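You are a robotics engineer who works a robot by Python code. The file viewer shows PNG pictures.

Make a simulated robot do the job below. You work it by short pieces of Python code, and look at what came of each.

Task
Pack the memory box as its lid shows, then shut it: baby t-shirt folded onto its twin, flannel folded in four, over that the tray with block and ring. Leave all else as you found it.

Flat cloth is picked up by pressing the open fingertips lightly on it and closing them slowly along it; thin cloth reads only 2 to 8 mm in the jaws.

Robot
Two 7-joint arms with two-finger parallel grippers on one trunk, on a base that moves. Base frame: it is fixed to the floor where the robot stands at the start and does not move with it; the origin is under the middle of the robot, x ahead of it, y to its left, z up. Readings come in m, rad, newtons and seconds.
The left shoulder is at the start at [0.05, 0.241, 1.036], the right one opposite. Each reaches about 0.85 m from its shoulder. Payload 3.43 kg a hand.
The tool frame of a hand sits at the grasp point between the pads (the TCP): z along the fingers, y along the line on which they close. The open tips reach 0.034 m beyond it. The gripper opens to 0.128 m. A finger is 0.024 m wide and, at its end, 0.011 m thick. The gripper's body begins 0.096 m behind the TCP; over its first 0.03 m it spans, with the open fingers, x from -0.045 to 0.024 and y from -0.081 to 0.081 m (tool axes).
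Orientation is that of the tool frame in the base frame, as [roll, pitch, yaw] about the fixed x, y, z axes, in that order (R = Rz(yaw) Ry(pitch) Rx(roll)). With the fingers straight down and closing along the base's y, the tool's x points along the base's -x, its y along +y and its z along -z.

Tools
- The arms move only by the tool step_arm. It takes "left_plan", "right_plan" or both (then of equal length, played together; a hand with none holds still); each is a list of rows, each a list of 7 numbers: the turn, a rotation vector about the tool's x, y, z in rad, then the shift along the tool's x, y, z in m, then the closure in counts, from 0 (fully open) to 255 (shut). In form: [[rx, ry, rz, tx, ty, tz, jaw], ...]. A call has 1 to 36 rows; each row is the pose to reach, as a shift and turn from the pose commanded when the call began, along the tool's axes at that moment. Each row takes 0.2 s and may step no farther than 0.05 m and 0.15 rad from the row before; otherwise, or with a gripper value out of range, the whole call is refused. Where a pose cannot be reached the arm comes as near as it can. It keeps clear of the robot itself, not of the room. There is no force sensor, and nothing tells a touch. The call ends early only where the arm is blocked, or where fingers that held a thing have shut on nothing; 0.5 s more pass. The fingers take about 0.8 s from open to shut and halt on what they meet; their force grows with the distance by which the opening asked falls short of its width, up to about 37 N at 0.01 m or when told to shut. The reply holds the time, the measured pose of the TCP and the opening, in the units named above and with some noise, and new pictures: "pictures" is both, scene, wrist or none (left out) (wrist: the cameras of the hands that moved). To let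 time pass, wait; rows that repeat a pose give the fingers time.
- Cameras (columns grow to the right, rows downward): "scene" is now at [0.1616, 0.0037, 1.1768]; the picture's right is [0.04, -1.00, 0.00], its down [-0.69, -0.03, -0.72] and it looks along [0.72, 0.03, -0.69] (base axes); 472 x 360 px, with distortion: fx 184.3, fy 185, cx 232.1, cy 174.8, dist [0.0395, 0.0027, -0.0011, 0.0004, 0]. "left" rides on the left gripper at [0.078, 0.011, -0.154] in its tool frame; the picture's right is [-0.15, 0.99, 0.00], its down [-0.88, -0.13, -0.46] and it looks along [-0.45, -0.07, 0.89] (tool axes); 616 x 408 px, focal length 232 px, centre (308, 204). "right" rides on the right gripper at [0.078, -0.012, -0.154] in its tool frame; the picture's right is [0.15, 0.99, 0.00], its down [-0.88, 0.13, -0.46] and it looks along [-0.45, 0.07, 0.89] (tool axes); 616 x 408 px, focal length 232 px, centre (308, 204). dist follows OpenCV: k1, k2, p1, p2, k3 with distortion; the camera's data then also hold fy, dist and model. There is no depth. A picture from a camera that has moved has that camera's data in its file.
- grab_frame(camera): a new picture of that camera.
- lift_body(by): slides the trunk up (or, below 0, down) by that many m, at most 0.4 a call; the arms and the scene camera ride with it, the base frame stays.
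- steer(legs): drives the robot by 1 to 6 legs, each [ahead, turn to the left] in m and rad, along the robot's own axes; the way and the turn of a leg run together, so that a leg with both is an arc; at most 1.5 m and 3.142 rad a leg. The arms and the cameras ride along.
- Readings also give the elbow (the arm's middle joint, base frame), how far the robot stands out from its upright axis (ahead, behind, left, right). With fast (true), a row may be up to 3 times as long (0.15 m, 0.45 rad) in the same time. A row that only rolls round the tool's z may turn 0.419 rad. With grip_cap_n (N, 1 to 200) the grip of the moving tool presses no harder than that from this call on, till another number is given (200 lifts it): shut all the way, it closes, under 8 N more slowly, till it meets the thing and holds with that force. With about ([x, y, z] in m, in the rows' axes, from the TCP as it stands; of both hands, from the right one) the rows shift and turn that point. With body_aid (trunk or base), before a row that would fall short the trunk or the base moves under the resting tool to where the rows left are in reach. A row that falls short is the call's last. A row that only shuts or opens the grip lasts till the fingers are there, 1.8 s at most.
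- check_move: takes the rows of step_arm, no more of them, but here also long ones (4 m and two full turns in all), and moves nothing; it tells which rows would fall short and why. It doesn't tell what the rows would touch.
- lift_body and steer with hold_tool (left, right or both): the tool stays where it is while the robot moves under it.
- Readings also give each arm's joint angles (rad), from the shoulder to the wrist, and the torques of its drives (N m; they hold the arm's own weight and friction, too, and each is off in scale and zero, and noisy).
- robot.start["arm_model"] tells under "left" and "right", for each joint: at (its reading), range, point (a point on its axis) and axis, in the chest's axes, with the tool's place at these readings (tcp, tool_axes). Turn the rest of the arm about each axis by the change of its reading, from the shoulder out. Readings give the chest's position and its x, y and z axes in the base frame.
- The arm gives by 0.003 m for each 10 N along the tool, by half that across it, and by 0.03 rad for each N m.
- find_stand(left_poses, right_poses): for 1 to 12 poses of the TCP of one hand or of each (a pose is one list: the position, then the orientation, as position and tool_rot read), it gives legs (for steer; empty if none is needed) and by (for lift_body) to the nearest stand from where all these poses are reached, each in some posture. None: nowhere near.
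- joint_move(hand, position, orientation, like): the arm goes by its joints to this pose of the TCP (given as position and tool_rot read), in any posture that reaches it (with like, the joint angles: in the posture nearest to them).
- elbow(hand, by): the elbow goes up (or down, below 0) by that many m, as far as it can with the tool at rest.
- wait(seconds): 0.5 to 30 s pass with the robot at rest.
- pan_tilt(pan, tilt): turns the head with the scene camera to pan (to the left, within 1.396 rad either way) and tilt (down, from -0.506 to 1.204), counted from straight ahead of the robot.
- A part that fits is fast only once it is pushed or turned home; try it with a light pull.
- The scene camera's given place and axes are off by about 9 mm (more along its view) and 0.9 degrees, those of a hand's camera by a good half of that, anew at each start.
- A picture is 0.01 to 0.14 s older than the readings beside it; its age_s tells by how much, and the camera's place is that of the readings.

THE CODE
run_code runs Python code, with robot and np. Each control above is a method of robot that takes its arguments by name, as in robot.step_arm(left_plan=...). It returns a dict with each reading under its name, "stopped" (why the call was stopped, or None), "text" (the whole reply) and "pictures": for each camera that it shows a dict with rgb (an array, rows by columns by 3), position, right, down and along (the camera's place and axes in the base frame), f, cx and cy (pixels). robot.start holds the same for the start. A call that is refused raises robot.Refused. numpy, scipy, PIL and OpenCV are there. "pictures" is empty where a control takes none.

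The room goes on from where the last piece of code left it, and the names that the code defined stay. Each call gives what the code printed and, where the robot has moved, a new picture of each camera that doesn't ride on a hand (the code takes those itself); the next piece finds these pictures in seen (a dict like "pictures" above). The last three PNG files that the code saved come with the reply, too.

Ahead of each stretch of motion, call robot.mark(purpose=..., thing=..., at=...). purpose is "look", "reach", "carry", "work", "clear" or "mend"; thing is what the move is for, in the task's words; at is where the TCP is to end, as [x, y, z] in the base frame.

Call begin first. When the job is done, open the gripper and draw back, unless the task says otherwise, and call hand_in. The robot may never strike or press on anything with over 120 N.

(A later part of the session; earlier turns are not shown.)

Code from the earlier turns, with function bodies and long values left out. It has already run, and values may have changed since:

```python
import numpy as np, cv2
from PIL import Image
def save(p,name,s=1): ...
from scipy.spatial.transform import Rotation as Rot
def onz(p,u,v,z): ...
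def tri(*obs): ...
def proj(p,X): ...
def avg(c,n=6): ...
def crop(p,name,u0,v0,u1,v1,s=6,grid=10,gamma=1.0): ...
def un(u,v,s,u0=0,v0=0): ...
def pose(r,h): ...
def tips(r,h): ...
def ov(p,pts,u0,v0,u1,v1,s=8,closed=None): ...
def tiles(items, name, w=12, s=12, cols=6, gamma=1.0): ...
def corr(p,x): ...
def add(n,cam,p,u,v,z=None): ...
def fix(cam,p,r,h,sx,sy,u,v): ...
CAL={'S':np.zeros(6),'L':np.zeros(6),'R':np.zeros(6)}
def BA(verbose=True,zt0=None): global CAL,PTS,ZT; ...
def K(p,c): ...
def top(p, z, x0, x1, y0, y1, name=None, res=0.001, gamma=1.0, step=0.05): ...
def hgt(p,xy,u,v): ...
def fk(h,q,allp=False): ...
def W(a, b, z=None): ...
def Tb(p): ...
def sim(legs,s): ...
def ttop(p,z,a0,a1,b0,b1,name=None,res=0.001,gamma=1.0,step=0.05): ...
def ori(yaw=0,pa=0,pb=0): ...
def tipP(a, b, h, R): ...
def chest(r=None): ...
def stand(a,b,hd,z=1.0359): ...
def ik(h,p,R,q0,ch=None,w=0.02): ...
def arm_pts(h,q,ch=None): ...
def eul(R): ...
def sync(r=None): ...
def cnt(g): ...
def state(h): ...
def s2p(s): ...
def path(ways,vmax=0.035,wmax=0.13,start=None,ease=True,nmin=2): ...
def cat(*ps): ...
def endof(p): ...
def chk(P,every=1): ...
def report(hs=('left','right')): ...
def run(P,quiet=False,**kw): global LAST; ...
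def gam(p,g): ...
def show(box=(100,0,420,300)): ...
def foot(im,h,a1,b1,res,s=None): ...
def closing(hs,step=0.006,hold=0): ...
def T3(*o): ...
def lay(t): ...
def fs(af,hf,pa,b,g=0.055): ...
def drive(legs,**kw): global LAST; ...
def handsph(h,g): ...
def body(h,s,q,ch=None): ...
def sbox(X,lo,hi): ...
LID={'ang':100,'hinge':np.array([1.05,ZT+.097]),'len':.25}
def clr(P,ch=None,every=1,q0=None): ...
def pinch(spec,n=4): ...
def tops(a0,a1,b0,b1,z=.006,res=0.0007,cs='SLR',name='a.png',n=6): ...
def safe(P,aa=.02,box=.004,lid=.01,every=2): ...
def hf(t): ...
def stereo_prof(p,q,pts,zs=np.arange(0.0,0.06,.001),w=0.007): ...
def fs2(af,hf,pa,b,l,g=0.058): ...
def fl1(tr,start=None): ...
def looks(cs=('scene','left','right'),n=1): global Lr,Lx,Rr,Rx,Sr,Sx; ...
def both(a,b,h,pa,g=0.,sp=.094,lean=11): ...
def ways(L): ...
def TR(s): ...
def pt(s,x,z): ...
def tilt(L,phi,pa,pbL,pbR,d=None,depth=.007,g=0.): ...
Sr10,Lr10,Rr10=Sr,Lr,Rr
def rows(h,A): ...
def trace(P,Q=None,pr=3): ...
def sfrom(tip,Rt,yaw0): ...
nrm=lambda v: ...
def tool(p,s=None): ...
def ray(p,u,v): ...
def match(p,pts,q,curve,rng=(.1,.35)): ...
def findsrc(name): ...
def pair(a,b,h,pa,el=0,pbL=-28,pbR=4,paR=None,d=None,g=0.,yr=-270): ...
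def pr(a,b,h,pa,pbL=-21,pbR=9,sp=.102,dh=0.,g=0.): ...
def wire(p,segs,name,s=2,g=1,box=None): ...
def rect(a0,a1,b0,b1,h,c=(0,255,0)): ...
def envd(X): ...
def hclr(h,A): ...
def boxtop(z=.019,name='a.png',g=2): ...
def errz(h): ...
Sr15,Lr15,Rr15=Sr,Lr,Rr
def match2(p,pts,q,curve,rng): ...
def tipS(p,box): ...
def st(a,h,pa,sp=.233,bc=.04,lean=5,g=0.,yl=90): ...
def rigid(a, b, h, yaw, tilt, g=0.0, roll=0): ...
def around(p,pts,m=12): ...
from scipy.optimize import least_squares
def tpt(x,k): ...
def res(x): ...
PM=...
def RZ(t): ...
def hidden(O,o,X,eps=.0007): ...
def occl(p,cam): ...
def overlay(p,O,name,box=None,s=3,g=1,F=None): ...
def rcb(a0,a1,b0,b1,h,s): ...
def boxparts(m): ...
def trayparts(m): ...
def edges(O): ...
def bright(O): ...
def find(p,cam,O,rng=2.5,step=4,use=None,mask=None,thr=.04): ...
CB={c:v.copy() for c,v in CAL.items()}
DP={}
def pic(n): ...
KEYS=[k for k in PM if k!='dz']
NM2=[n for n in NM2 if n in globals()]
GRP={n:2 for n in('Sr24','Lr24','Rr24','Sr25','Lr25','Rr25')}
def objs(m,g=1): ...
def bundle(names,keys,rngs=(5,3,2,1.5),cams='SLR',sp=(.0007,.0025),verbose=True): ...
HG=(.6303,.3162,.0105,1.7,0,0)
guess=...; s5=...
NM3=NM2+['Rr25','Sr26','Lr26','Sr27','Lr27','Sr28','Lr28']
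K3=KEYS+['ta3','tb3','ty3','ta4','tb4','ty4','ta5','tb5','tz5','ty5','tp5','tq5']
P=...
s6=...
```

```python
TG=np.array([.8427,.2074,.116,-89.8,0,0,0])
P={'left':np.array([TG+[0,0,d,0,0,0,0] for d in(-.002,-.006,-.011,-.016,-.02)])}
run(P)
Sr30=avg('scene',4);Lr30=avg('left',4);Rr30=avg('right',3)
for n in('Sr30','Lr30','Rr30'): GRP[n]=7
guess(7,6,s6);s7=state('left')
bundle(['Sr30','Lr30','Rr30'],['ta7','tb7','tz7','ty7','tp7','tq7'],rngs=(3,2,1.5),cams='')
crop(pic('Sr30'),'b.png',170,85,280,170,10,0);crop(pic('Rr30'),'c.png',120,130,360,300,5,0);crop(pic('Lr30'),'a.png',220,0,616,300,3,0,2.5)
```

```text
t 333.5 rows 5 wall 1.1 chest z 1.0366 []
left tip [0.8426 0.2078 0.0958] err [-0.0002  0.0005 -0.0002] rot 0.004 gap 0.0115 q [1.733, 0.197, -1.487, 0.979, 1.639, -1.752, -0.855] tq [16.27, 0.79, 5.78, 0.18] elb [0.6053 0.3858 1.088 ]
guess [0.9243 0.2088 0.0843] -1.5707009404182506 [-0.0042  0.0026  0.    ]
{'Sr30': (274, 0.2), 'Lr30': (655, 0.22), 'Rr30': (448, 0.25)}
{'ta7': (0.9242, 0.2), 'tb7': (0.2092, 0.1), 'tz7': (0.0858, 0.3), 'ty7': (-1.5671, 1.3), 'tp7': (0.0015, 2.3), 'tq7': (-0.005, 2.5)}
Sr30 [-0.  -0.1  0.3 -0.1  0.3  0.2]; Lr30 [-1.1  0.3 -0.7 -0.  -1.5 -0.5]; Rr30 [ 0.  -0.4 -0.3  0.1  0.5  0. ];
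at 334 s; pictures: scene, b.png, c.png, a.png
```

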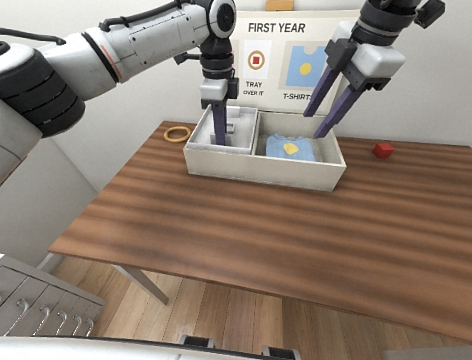

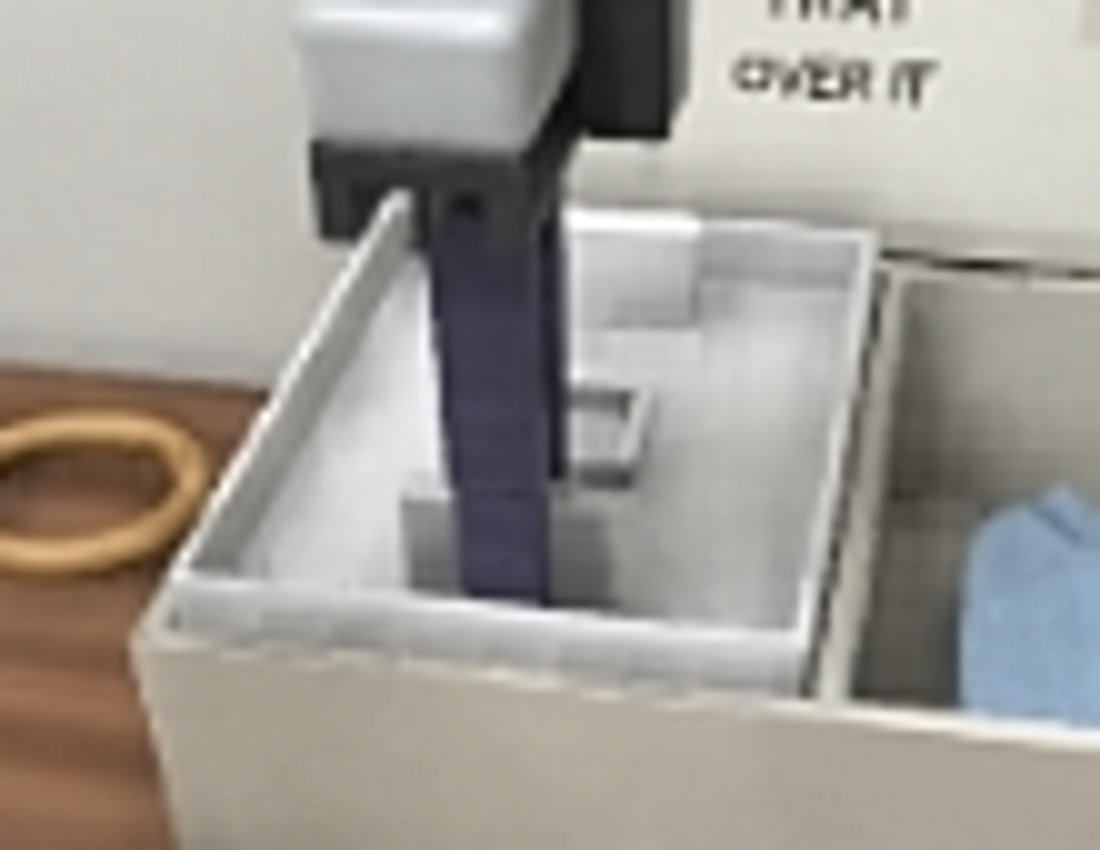

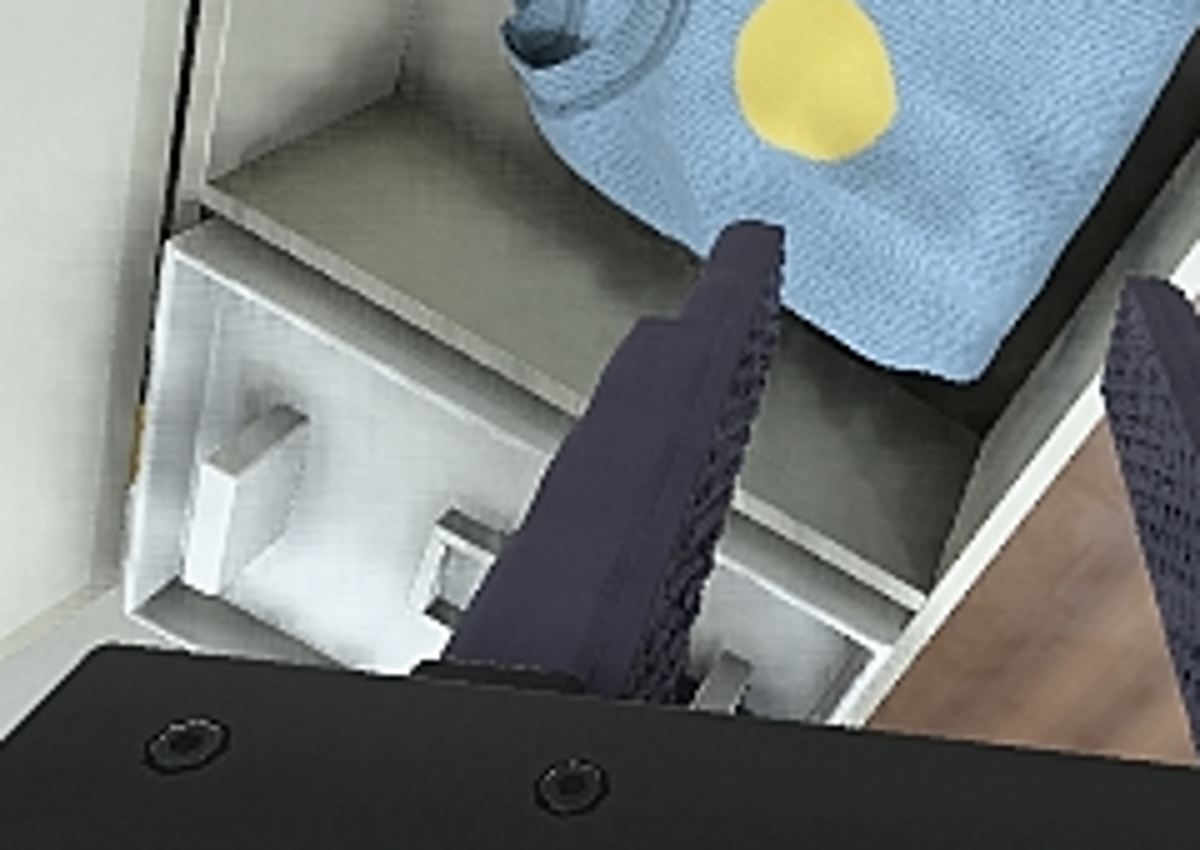

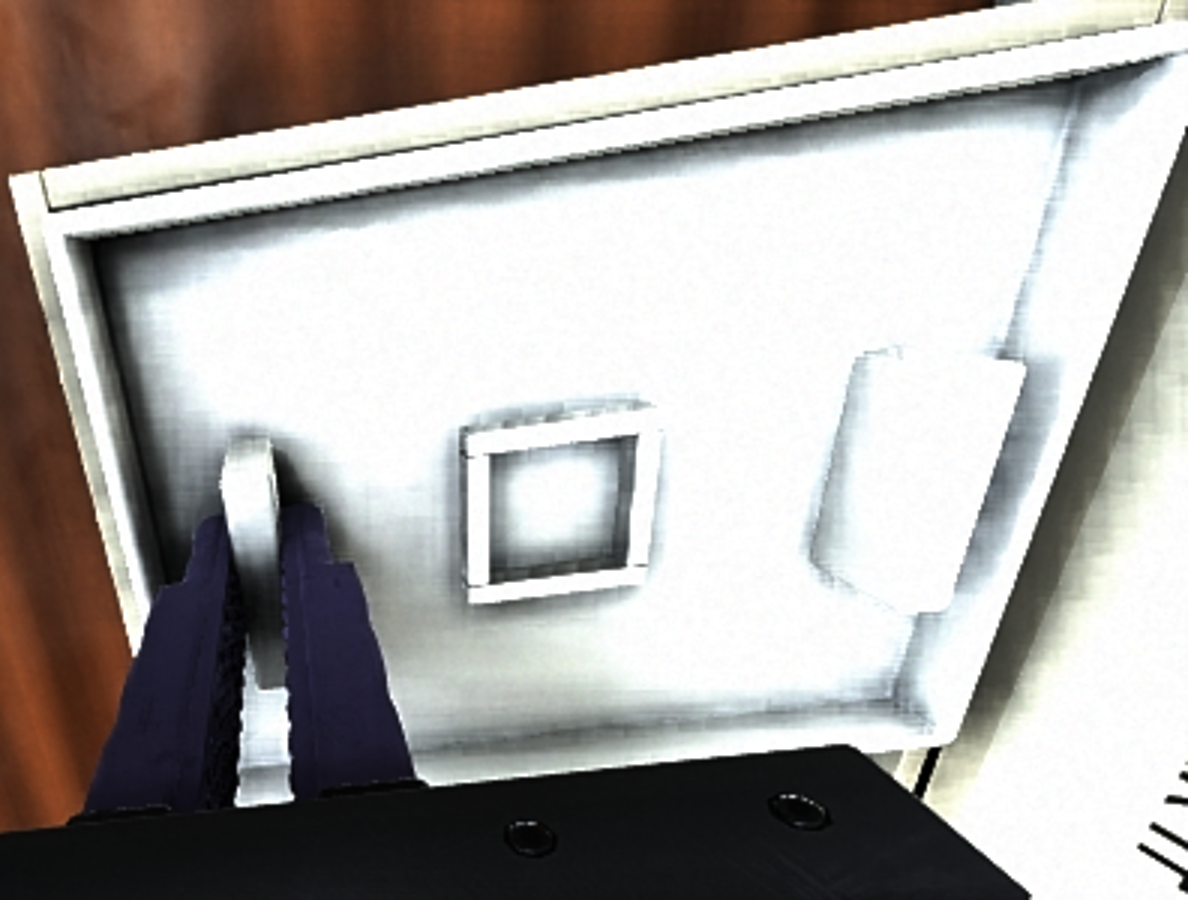

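```python
TG[1]=.2072;TG[3]=-89.9
P={'left':np.array([np.r_[TG[:2],h,TG[3:]] for h in(.092,.085,.077,.069,.063,.059,.0568,.0555)])}
run(P)
Sr31=avg('scene',4);Lr31=avg('left',4);Rr31=avg('right',3)
for n in('Sr31','Lr31','Rr31'): GRP[n]=8
guess(8,7,s7);s8=state('left')
bundle(['Sr31','Lr31','Rr31'],['ta8','tb8','tz8','ty8','tp8','tq8'],rngs=(3,2,1.5),cams='')
crop(pic('Lr31'),'a.png',200,0,616,300,3,0,2.5)
```

```text
t 335.4 rows 8 wall 2.1 chest z 1.0373 []
left tip [0.8425 0.2075 0.0567] err [-0.0002  0.0003  0.0012] rot 0.003 gap 0.0115 q [1.676, 0.216, -1.525, 1.025, 1.621, -1.681, -0.838] tq [13.99, 0.2, 5.04, -0.41] elb [0.6067 0.391  1.07  ]
guess [0.9242 0.2089 0.0453] -1.5688326739374518 [ 0.0015 -0.005  -0.    ]
{'Sr31': (221, 0.15), 'Lr31': (678, 0.26), 'Rr31': (437, 0.2)}
{'ta8': (0.9248, 0.2), 'tb8': (0.2089, 0.1), 'tz8': (0.0459, 0.4), 'ty8': (-1.5702, 1.3), 'tp8': (0.0034, 2.8), 'tq8': (-0.0021, 2.9)}
Sr31 [-0.   0.   0.1 -0.2  0.2  0. ]; Lr31 [-0.7  0.3 -0.6  0.9 -2.4  1.3]; Rr31 [-0.1 -0.3 -0.1  0.6  0.4  0.5];
at 335 s; pictures: scene, a.png
```

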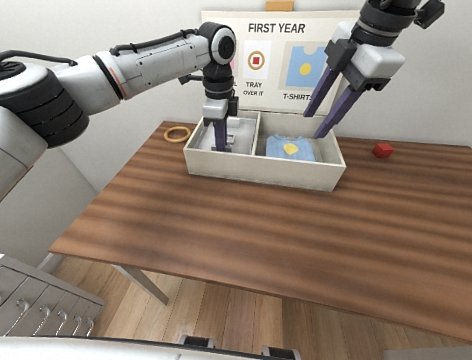

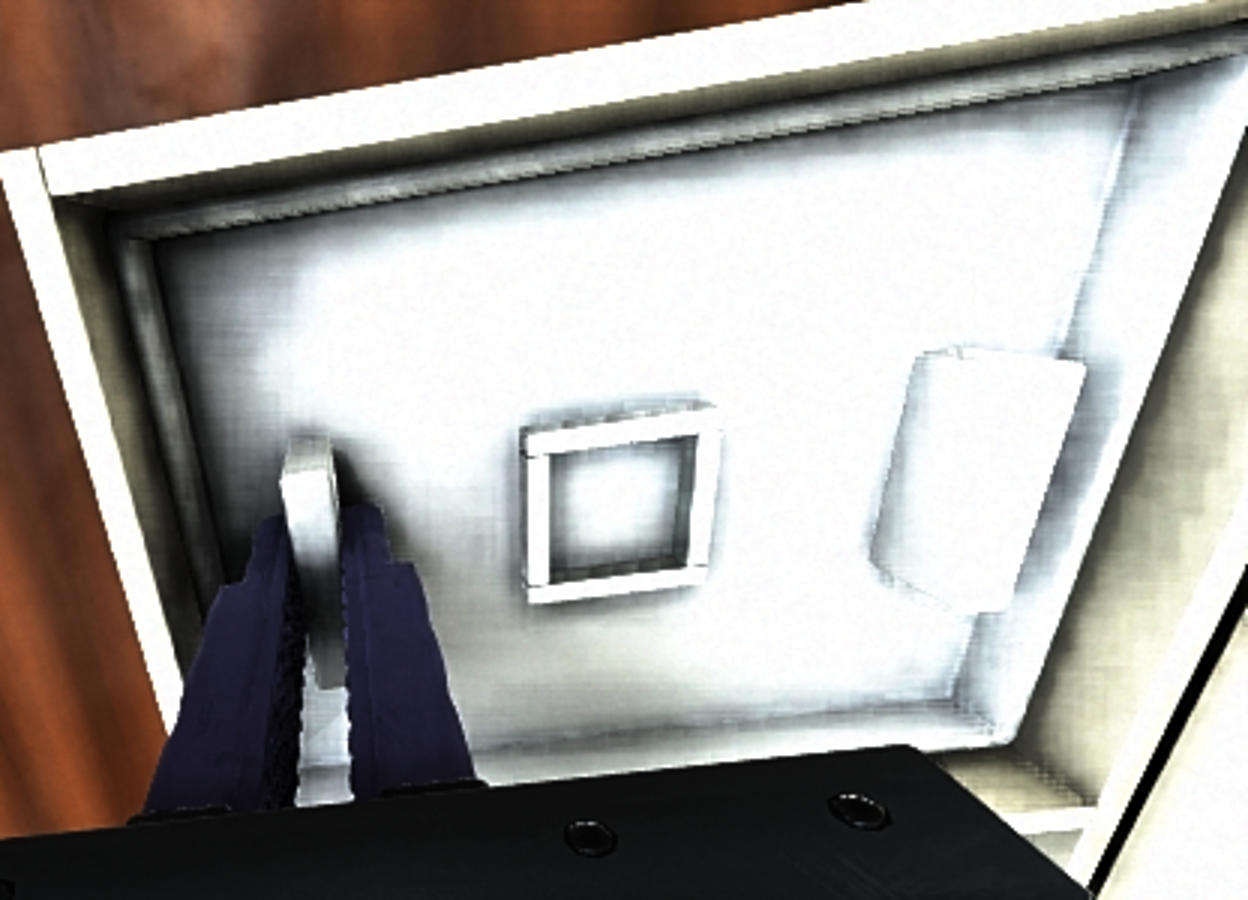

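```python
S31=pic('Sr31');Sr31b=avg('scene',8);S31=corr(corr(Sr31b,CB['S']),DP['Sr31'])
crop(S31,'a.png',365,135,402,168,25,2,.8);crop(pic('Sr25'),'b.png',155,118,200,150,22,2,.9)
for k,p in [(k,v) for k,v in globals().items() if isinstance(v,dict) and 'rgb' in v and k[0] in 'LR' and k[1:2] in 'r067']:
    for nm,X in(('block',W(.995,-.30,ZT+.02)),('ring',W(1.0,.42,ZT+.01))):
        o=np.array(p['position']);d=(X-o)@np.array(p['along'])
        if d>0:
            uv=proj(p,X[None])[0]
            if 10<uv[0]<606 and 10<uv[1]<255: print(k,nm,uv.round(0),round(d,2))
```

```text
L6 ring [519. 248.] 0.38
Lr8 block [440. 253.] 0.59
Lr10 ring [401.  66.] 0.5
Rr10 ring [390. 159.] 0.59
Lr11 ring [402.  65.] 0.5
Rr11 ring [391. 161.] 0.57
Rr12 ring [196. 134.] 0.59
Rr13 ring [241. 209.] 0.62
Rr15 ring [278. 137.] 0.64
Lr16 block [328. 130.] 0.77
Rr16 ring [278. 137.] 0.64
Lr17 block [189. 107.] 0.63
Lr18 block [165. 133.] 0.48
Rr18 ring [187. 141.] 0.76
Rr21 ring [324. 238.] 0.45
Rr22 ring [290. 254.] 0.41
Rr23 ring [225. 230.] 0.43
at 335 s; pictures: a.png, b.png
```

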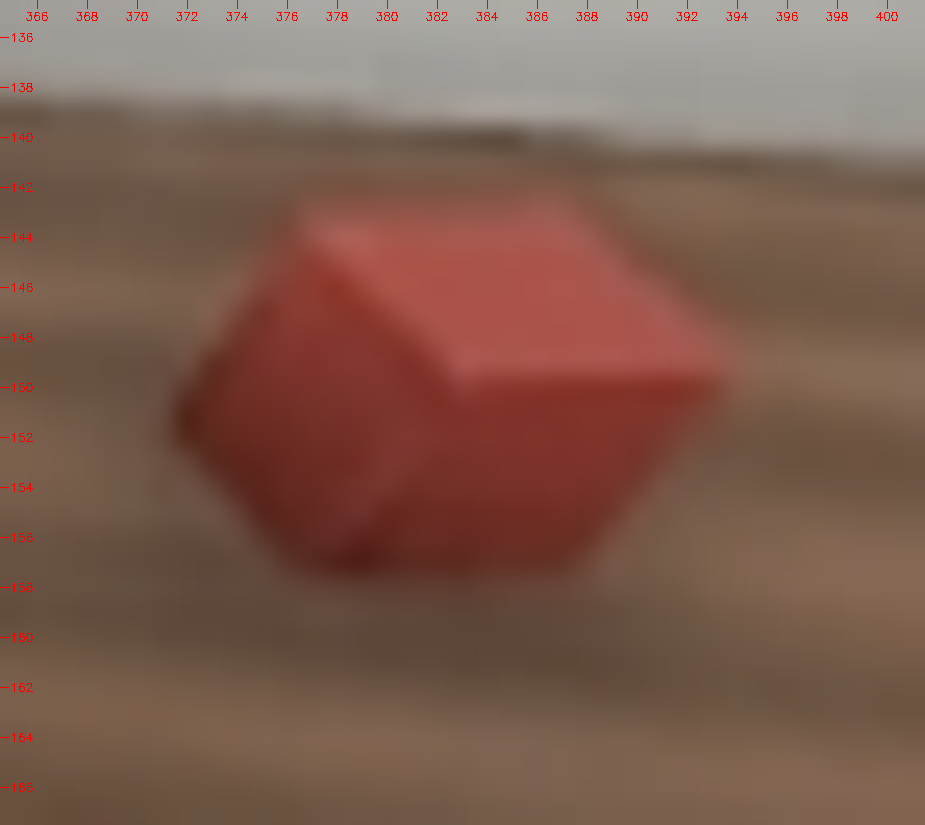

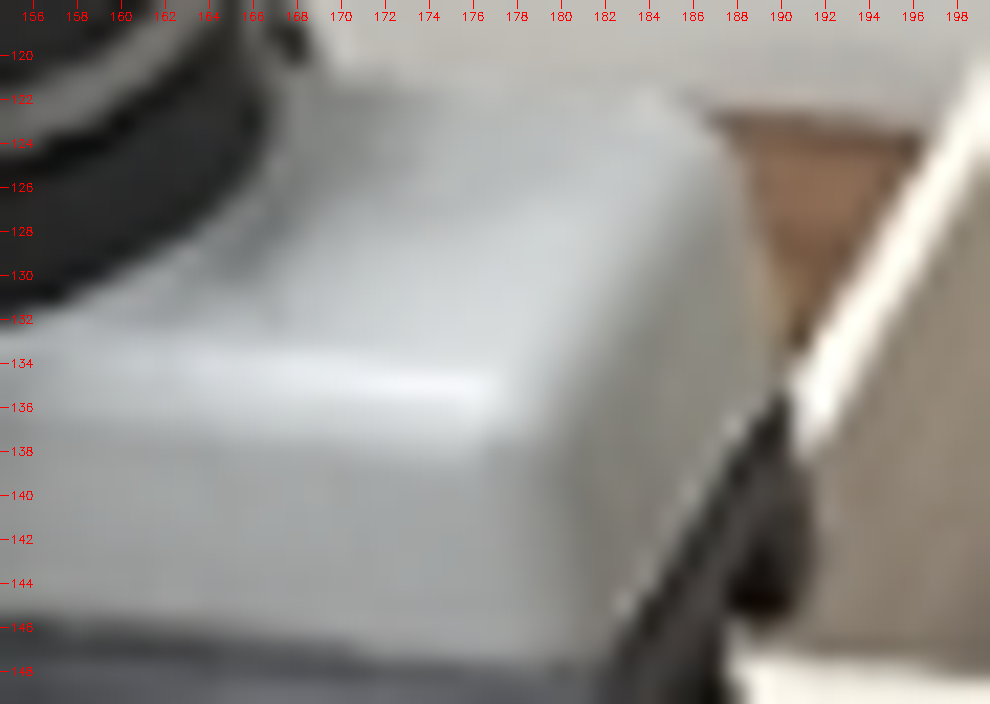

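```python
def cube(x,k): return W(*(np.array([x[0],x[1],ZT+.003])+RZ(x[2])@np.array([k[0]/2,k[1]/2,k[2]])*x[3]))
ob=[((1,1,1),376.3,142.8),((1,-1,1),387.2,142),((-1,-1,1),394.2,149.4),((-1,1,1),383,150),((-1,1,0),376.8,157.7),((-1,-1,0),387.7,157.2),((1,1,0),371.3,151.3)]
r=least_squares(lambda x:np.concatenate([proj(S31,cube(x,k)[None])[0]-(u,v) for k,u,v in ob]),[.99,-.3,.2,.033]);XB=r.x;print(XB,np.degrees(XB[2]),r.fun.round(1))
crop(S31,'a.png',155,118,200,150,22,2,.9);crop(pic('Lr10'),'b.png',365,35,440,100,12,5,1.8)
Image.fromarray(np.hstack([ttop(p,ZT+.009,.92,1.08,.33,.50,None,.0003,g,0.02) for p,g in((S31,1),(pic('Lr10'),2),(pic('L6'),2))])).save('c.png')
```

```text
[ 0.9965 -0.2984  0.221   0.0342] 12.663994416895994 [ 0.3  0.2  0.   0.6  0.1 -0.5  0.1 -0.6  0.1  0.1 -0.1  0.2 -0.5  0.1]
at 335 s; pictures: a.png, b.png, c.png
```

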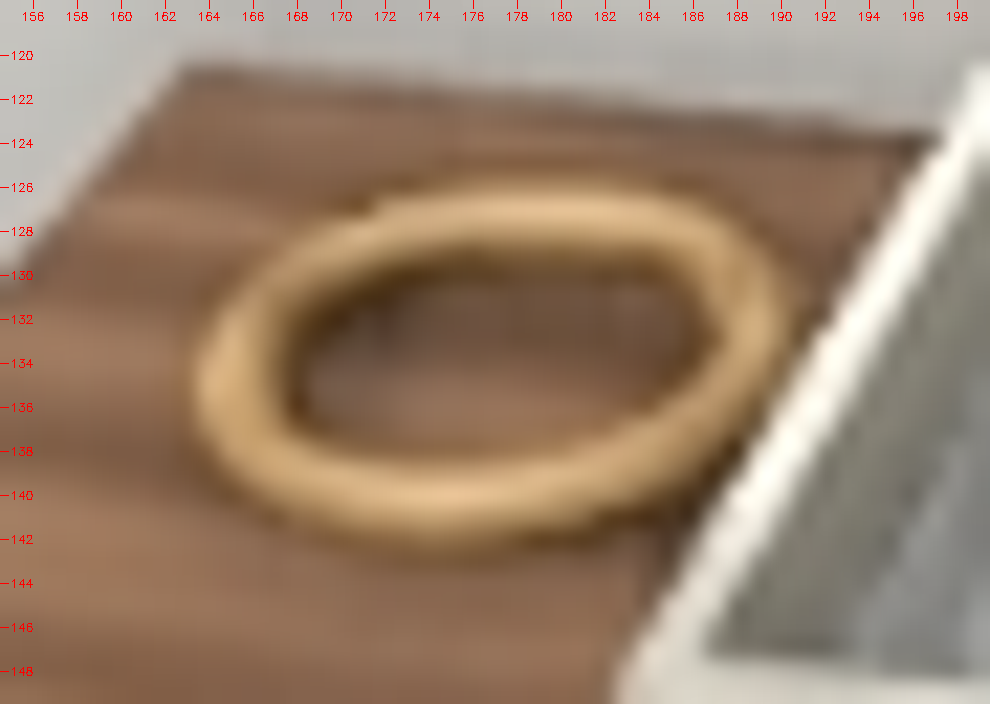

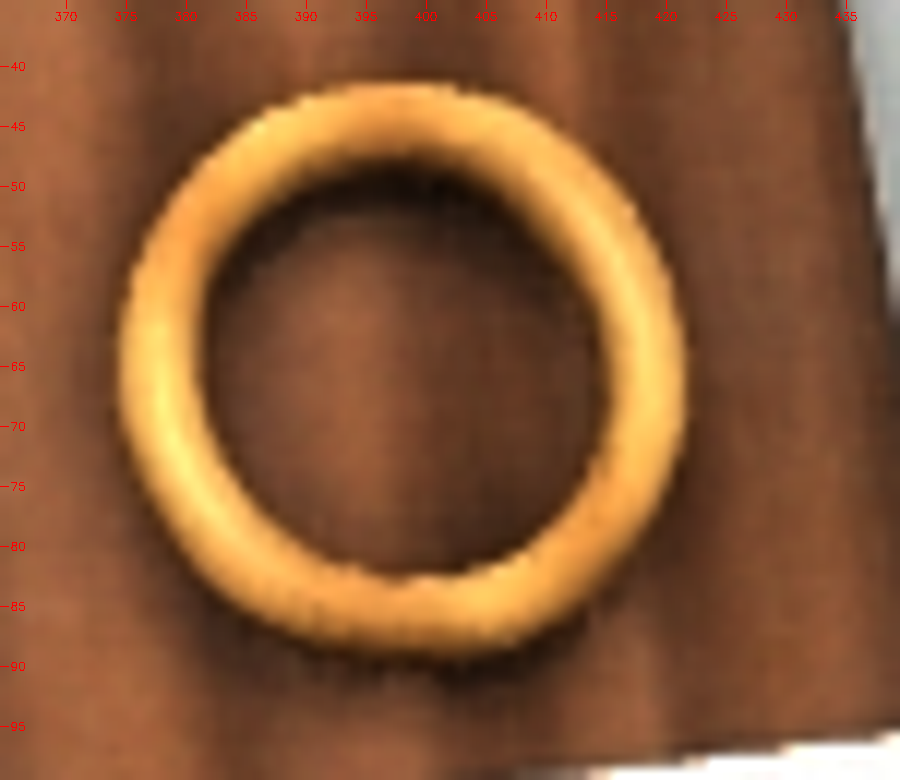

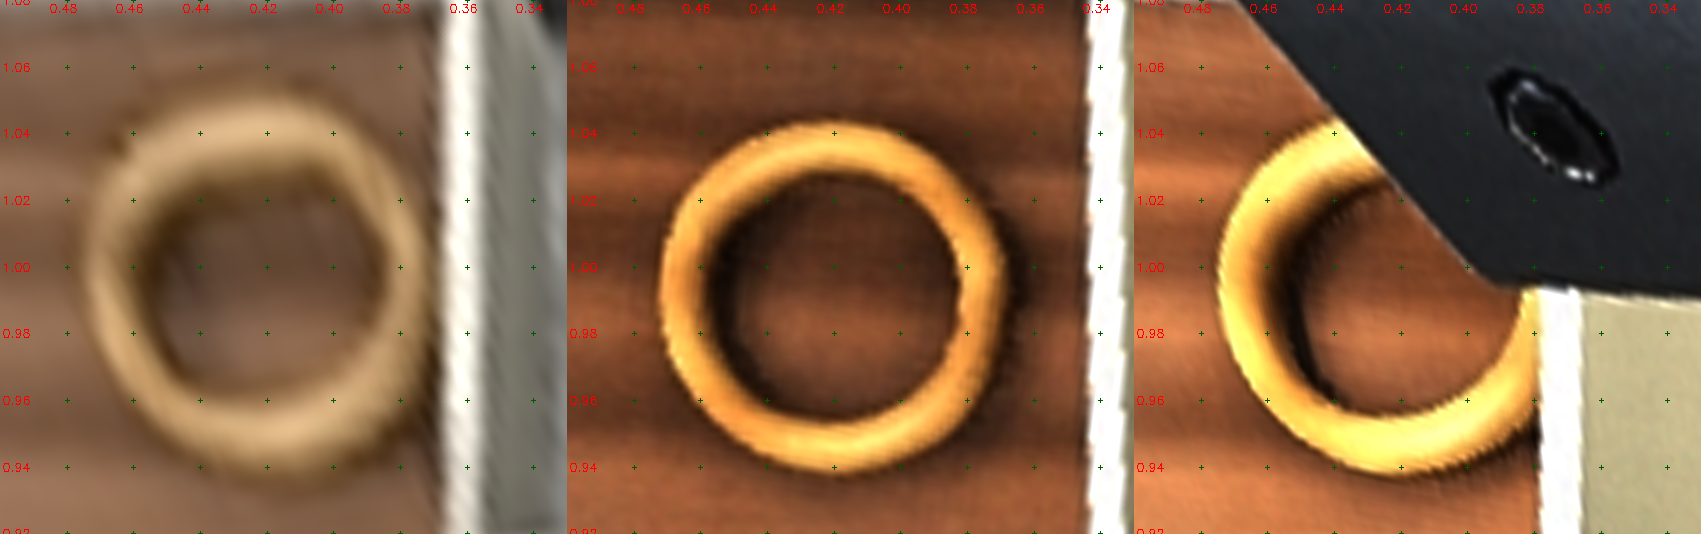

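```python
for k,p in [(k,v) for k,v in globals().items() if isinstance(v,dict) and 'rgb' in v and k[0] in 'SLR' and k[1:2] not in('x','a','_')]:
    X=W(1.09,.097,ZT+.375);o=np.array(p['position']);d=(X-o)@np.array(p['along'])
    if d>0:
        uv=proj(p,X[None])[0]
        if 0<uv[0]<p['rgb'].shape[1] and 0<uv[1]<(255 if k[0]!='S' else 360): print(k,uv.round(0),round(d,2),Tb(o)-[0,0,ZT])
print(LID)
```

```text
S2 [105.   1.] 0.52 [ 0.4366 -0.3108  0.3984]
Sr [280.   5.] 0.48 [0.4366 0.0972 0.3989]
S3 [105.   1.] 0.52 [ 0.4366 -0.3109  0.398 ]
S6 [233.   4.] 0.49 [0.4286 0.0765 0.3983]
S7 [233.   5.] 0.5 [0.4276 0.0763 0.3979]
Sr8 [281.   6.] 0.45 [0.4862 0.1013 0.3988]
Sr9 [281.   6.] 0.45 [0.4862 0.1013 0.3988]
Sr10 [281.   6.] 0.45 [0.4861 0.1014 0.3991]
Sr11 [281.   6.] 0.45 [0.4862 0.1014 0.399 ]
Sr12 [281.   5.] 0.45 [0.4862 0.1013 0.3982]
Sr13 [281.   6.] 0.45 [0.4863 0.1013 0.3991]
Sr14 [281.   6.] 0.45 [0.486  0.1013 0.3993]
Sr15 [281.   6.] 0.45 [0.4863 0.1013 0.3992]
Lr15 [79. 74.] 0.24 [0.7676 0.2424 0.4677]
Sr16 [281.   6.] 0.45 [0.4862 0.1014 0.3994]
Lr16 [147. 119.] 0.34 [0.7648 0.3706 0.4154]
Sr17 [281.   6.] 0.45 [0.4863 0.1013 0.3985]
Sr18 [281.   6.] 0.45 [0.4861 0.1013 0.3987]
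Sr20 [280.   5.] 0.48 [0.4363 0.0973 0.3993]
Sr21 [280.   5.] 0.48 [0.4364 0.0972 0.3992]
Sr22 [280.   5.] 0.48 [0.4366 0.0972 0.3994]
Sr23 [280.   5.] 0.48 [0.4365 0.0972 0.3999]
Sr24 [280.   5.] 0.48 [0.4364 0.0972 0.3989]
Sr25 [280.   5.] 0.48 [0.4364 0.0972 0.3989]
Sr26 [280.   5.] 0.48 [0.4366 0.0972 0.3989]
Sr27 [280.   5.] 0.48 [0.4364 0.0972 0.3989]
Sr28 [280.   5.] 0.48 [0.4367 0.0972 0.3992]
Sr29 [280.   5.] 0.48 [0.4368 0.0972 0.399 ]
Sr30 [280.   5.] 0.48 [0.4367 0.0972 0.399 ]
Sr31 [280.   5.] 0.48 [0.4365 0.0971 0.3997]
Sr31b [280.   5.] 0.48 [0.4365 0.0971 0.3997]
{'ang': 98.3, 'hinge': array([1.05  , 0.8754]), 'len': 0.256}
at 335 s; pictures: none, as the robot has not moved
```

```python
crop(pic('Lr15'),'a.png',20,0,180,160,6,10,2);crop(pic('Lr16'),'b.png',100,60,230,190,7,10,2);crop(pic('Sr10'),'c.png',190,0,390,40,6,10,1)
print(Sr10['position'],Lr15['position'])
```

```text
[0.4941 0.0489 1.1775] [0.7891 0.159  1.2461]
at 335 s; pictures: a.png, b.png, c.png
```

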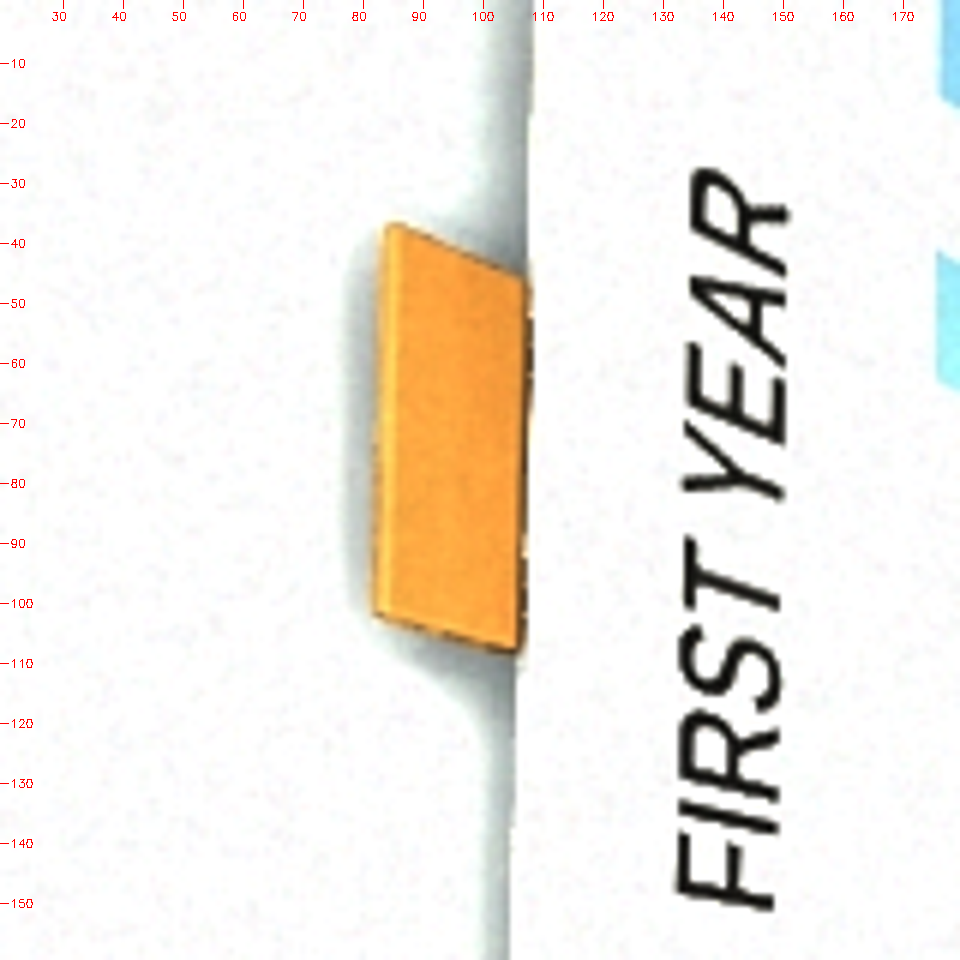

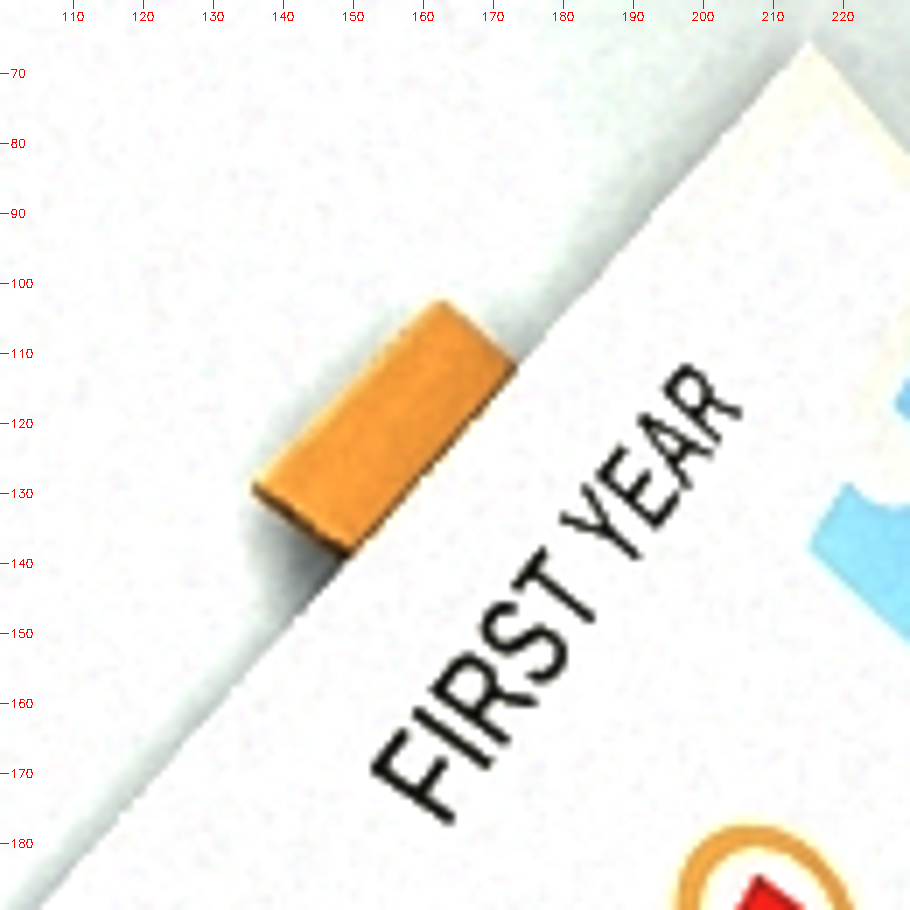

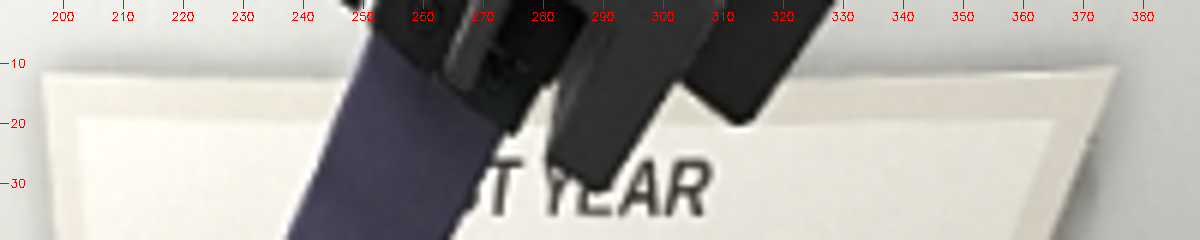

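```python
L15=pic('Lr15');L16=pic('Lr16')
crop(S31,'a.png',250,0,310,25,18,5,1);crop(S31,'b.png',190,0,380,130,6,10,1.5)
print('top right',T3((L15,86.3,37),(L16,163,102.7)));print('top left',T3((L15,85,101.5),(L16,136.8,128.6)))
print('base right',T3((L15,107.7,46),(L16,173.2,112)));print('base left',T3((L15,105.8,107.5),(L16,150,138)))
def ona(p,u,v,a):
    o,d=ray(p,u,v);o=Tb(o);d=Tb(d);x=o+d*(a-o[0])/d[0];x[2]-=ZT;return x
for a in(1.085,1.09,1.095,1.10): print(a,ona(L15,86.3,37,a),ona(L15,85,101.5,a),ona(L15,107.7,46,a),ona(L15,105.8,107.5,a),ona(L15,83.5,38,a+.006))
```

```text
top right (array([1.0833, 0.0631, 0.3724]), array([0.0005, 0.0005]))
top left (array([1.0829, 0.1316, 0.3726]), array([0.0009, 0.0009]))
base right (array([1.0834, 0.0614, 0.3546]), array([0.0007, 0.0007]))
base left (array([1.0804, 0.1316, 0.3556]), array([0.0002, 0.0002]))
1.085 [1.085  0.0618 0.3714] [1.085  0.1304 0.3711] [1.085  0.06   0.3534] [1.085  0.1299 0.3537] [1.091  0.0609 0.3718]
1.09 [1.09   0.059  0.3699] [1.09   0.1286 0.3696] [1.09   0.0571 0.3516] [1.09  0.128 0.352] [1.096  0.0581 0.3704]
1.095 [1.095  0.0561 0.3685] [1.095  0.1268 0.3681] [1.095  0.0542 0.3498] [1.095  0.1262 0.3502] [1.101  0.0552 0.3689]
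1.1 [1.1    0.0532 0.367 ] [1.1    0.1249 0.3666] [1.1    0.0513 0.348 ] [1.1    0.1244 0.3484] [1.106  0.0524 0.3675]
at 335 s; pictures: a.png, b.png
```

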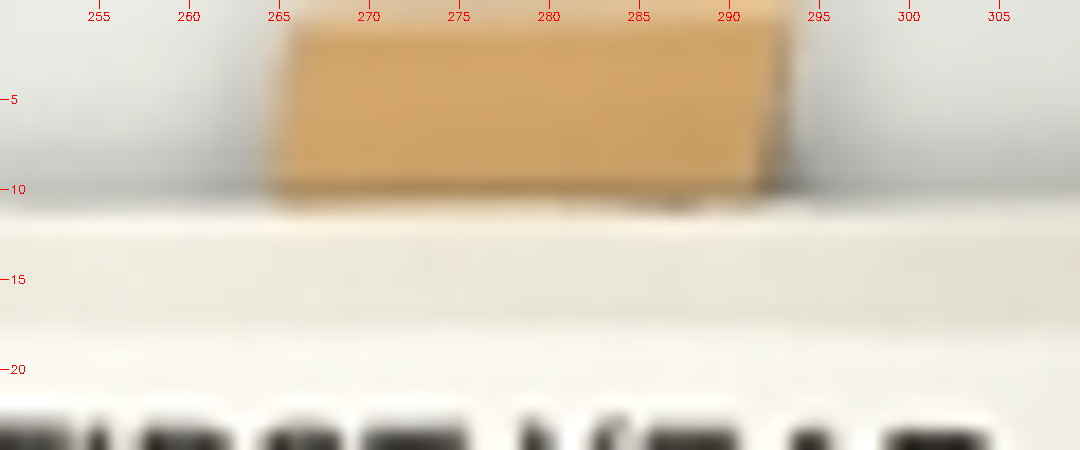

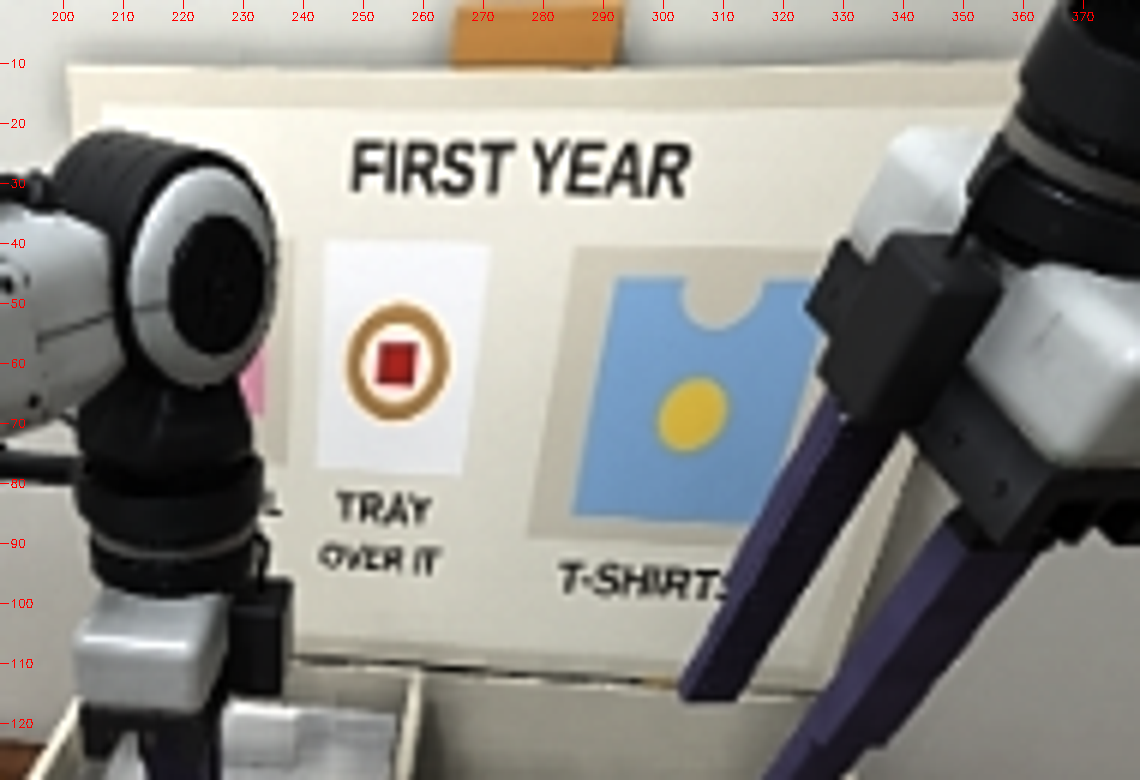

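```python
s0=np.r_[TG[:2],.0565,TG[3:6],.022]
P0=cat({'left':s0[None]},path({'left':[np.r_[TG[:2],.075,TG[3:6],.022],(.845,.208,.112,-90,0,0,.022)]},start={'left':s0},vmax=.022,ease=False))
sR=np.r_[state('right'),.06]
P0['right']=np.tile(sR,(len(P0['left']),1))
tB=15;yB=12.7
P1=path({'left':[(.855,.24,.14,-78,3,0,.04),(.885,.34,.145,-35,7,0,.09),(.915,.405,.115,-4,10,0,.12),(.921,.415,.085,0,10,0,.122)],
         'right':[(.855,-.06,.168,-238,11,9,.06),(.885,-.18,.155,-200,13,6,.06),(.912,-.285,.12,-171,14.5,3.5,.06),(.921,-.305,.09,yB-180,14.6,3.3,.06)]},start=endof(P0),vmax=.035)
A=cat(P0,P1);trace(A,pr=4)
if safe(A,box=.001):
    robot.mark(purpose='clear',thing='tray',at=[float(x) for x in s2p(P0['left'][-1])[0]])
    run({'left':P0['left']})
    robot.mark(purpose='reach',thing='block and ring',at=[float(x) for x in s2p((XB[0],XB[1],.015,yB-180,14.6,3.3))[0]])
    run(P1)
    drive([[0.06,0]]);report()
    Sr32=avg('scene',3);Lr32=avg('left',3);Rr32=avg('right',3)
    save(gam(Lr32,2),'a.png',2);save(Rr32,'b.png',2)
```

```text
0 {'left': ([1.68, 0.21, -1.52, 1.02, 1.62, -1.68, -0.84], np.float64(0.0)), 'right': ([2.11, 0.54, -1.86, 1.37, -1.15, 1.42, 2.09], np.float64(0.0))}
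4 {'left': ([1.78, 0.19, -1.49, 0.93, 1.66, -1.78, -0.85], np.float64(0.0001)), 'right': ([2.11, 0.56, -1.86, 1.38, -1.16, 1.42, 2.04], np.float64(0.0002))}
8 {'left': ([1.82, 0.32, -1.5, 0.95, 1.63, -1.76, -0.5], np.float64(0.0)), 'right': ([2.09, 0.71, -1.85, 1.4, -1.24, 1.46, 1.48], np.float64(0.0))}
12 {'left': ([1.82, 0.4, -1.51, 0.88, 1.6, -1.72, -0.16], np.float64(0.0)), 'right': ([2.06, 0.82, -1.85, 1.32, -1.31, 1.49, 0.87], np.float64(0.0))}
16 {'left': ([1.77, 0.44, -1.53, 0.77, 1.56, -1.62, 0.16], np.float64(0.0)), 'right': ([1.99, 0.9, -1.86, 1.17, -1.38, 1.45, 0.18], np.float64(0.0))}
min arm-arm 0.146@0 box 0.009@0 lid 0.124@18 wall 0.127@18 ikerr 0.0002@4
every row is in reach
t 336.6 rows 4 wall 1.2 chest z 1.0372 []
left tip [0.8452 0.2079 0.1124] err [ 0.0001 -0.0001  0.0004] rot 0.004 gap 0.0223 q [1.758, 0.173, -1.475, 0.927, 1.642, -1.782, -0.881] tq [15.77, -0.13, 5.2, 0.13] elb [0.6051 0.3778 1.096 ]
t 340.2 rows 15 wall 2.4 chest z 1.0374 []
left tip [0.9208 0.4152 0.0853] err [-0.0001  0.0003  0.0003] rot 0.002 gap 0.1203 q [1.709, 0.445, -1.51, 0.735, 1.531, -1.574, 0.206] tq [15.86, -0.8, 4.29, 0.05] elb [0.5814 0.4577 1.078 ]
right tip [ 0.9209 -0.3045  0.09  ] err [-0.      0.0006  0.0001] rot 0.005 gap 0.0598 q [1.911, 0.915, -1.852, 1.117, -1.398, 1.396, 0.045] tq [14.49, -3.32, 5.49, -1.57] elb [ 0.5596 -0.3784  1.101 ]
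None base [0.336  0.0795 1.0374] hd 0.08499999999999999 t 341.4
left tip [0.9802 0.4199 0.0853] err [0. 0. 0.] rot 0.0 gap 0.1203 q [1.709, 0.443, -1.51, 0.735, 1.531, -1.574, 0.206] tq [16.02, 0.04, 4.58, 0.08] elb [0.6402 0.463  1.078 ]
right tip [ 0.9801 -0.2997  0.0902] err [0. 0. 0.] rot 0.0 gap 0.0598 q [1.913, 0.915, -1.852, 1.119, -1.398, 1.396, 0.047] tq [14.16, -3.4, 5.67, -2.04] elb [ 0.6194 -0.373   1.101 ]
at 341 s; pictures: scene, a.png, b.png
```

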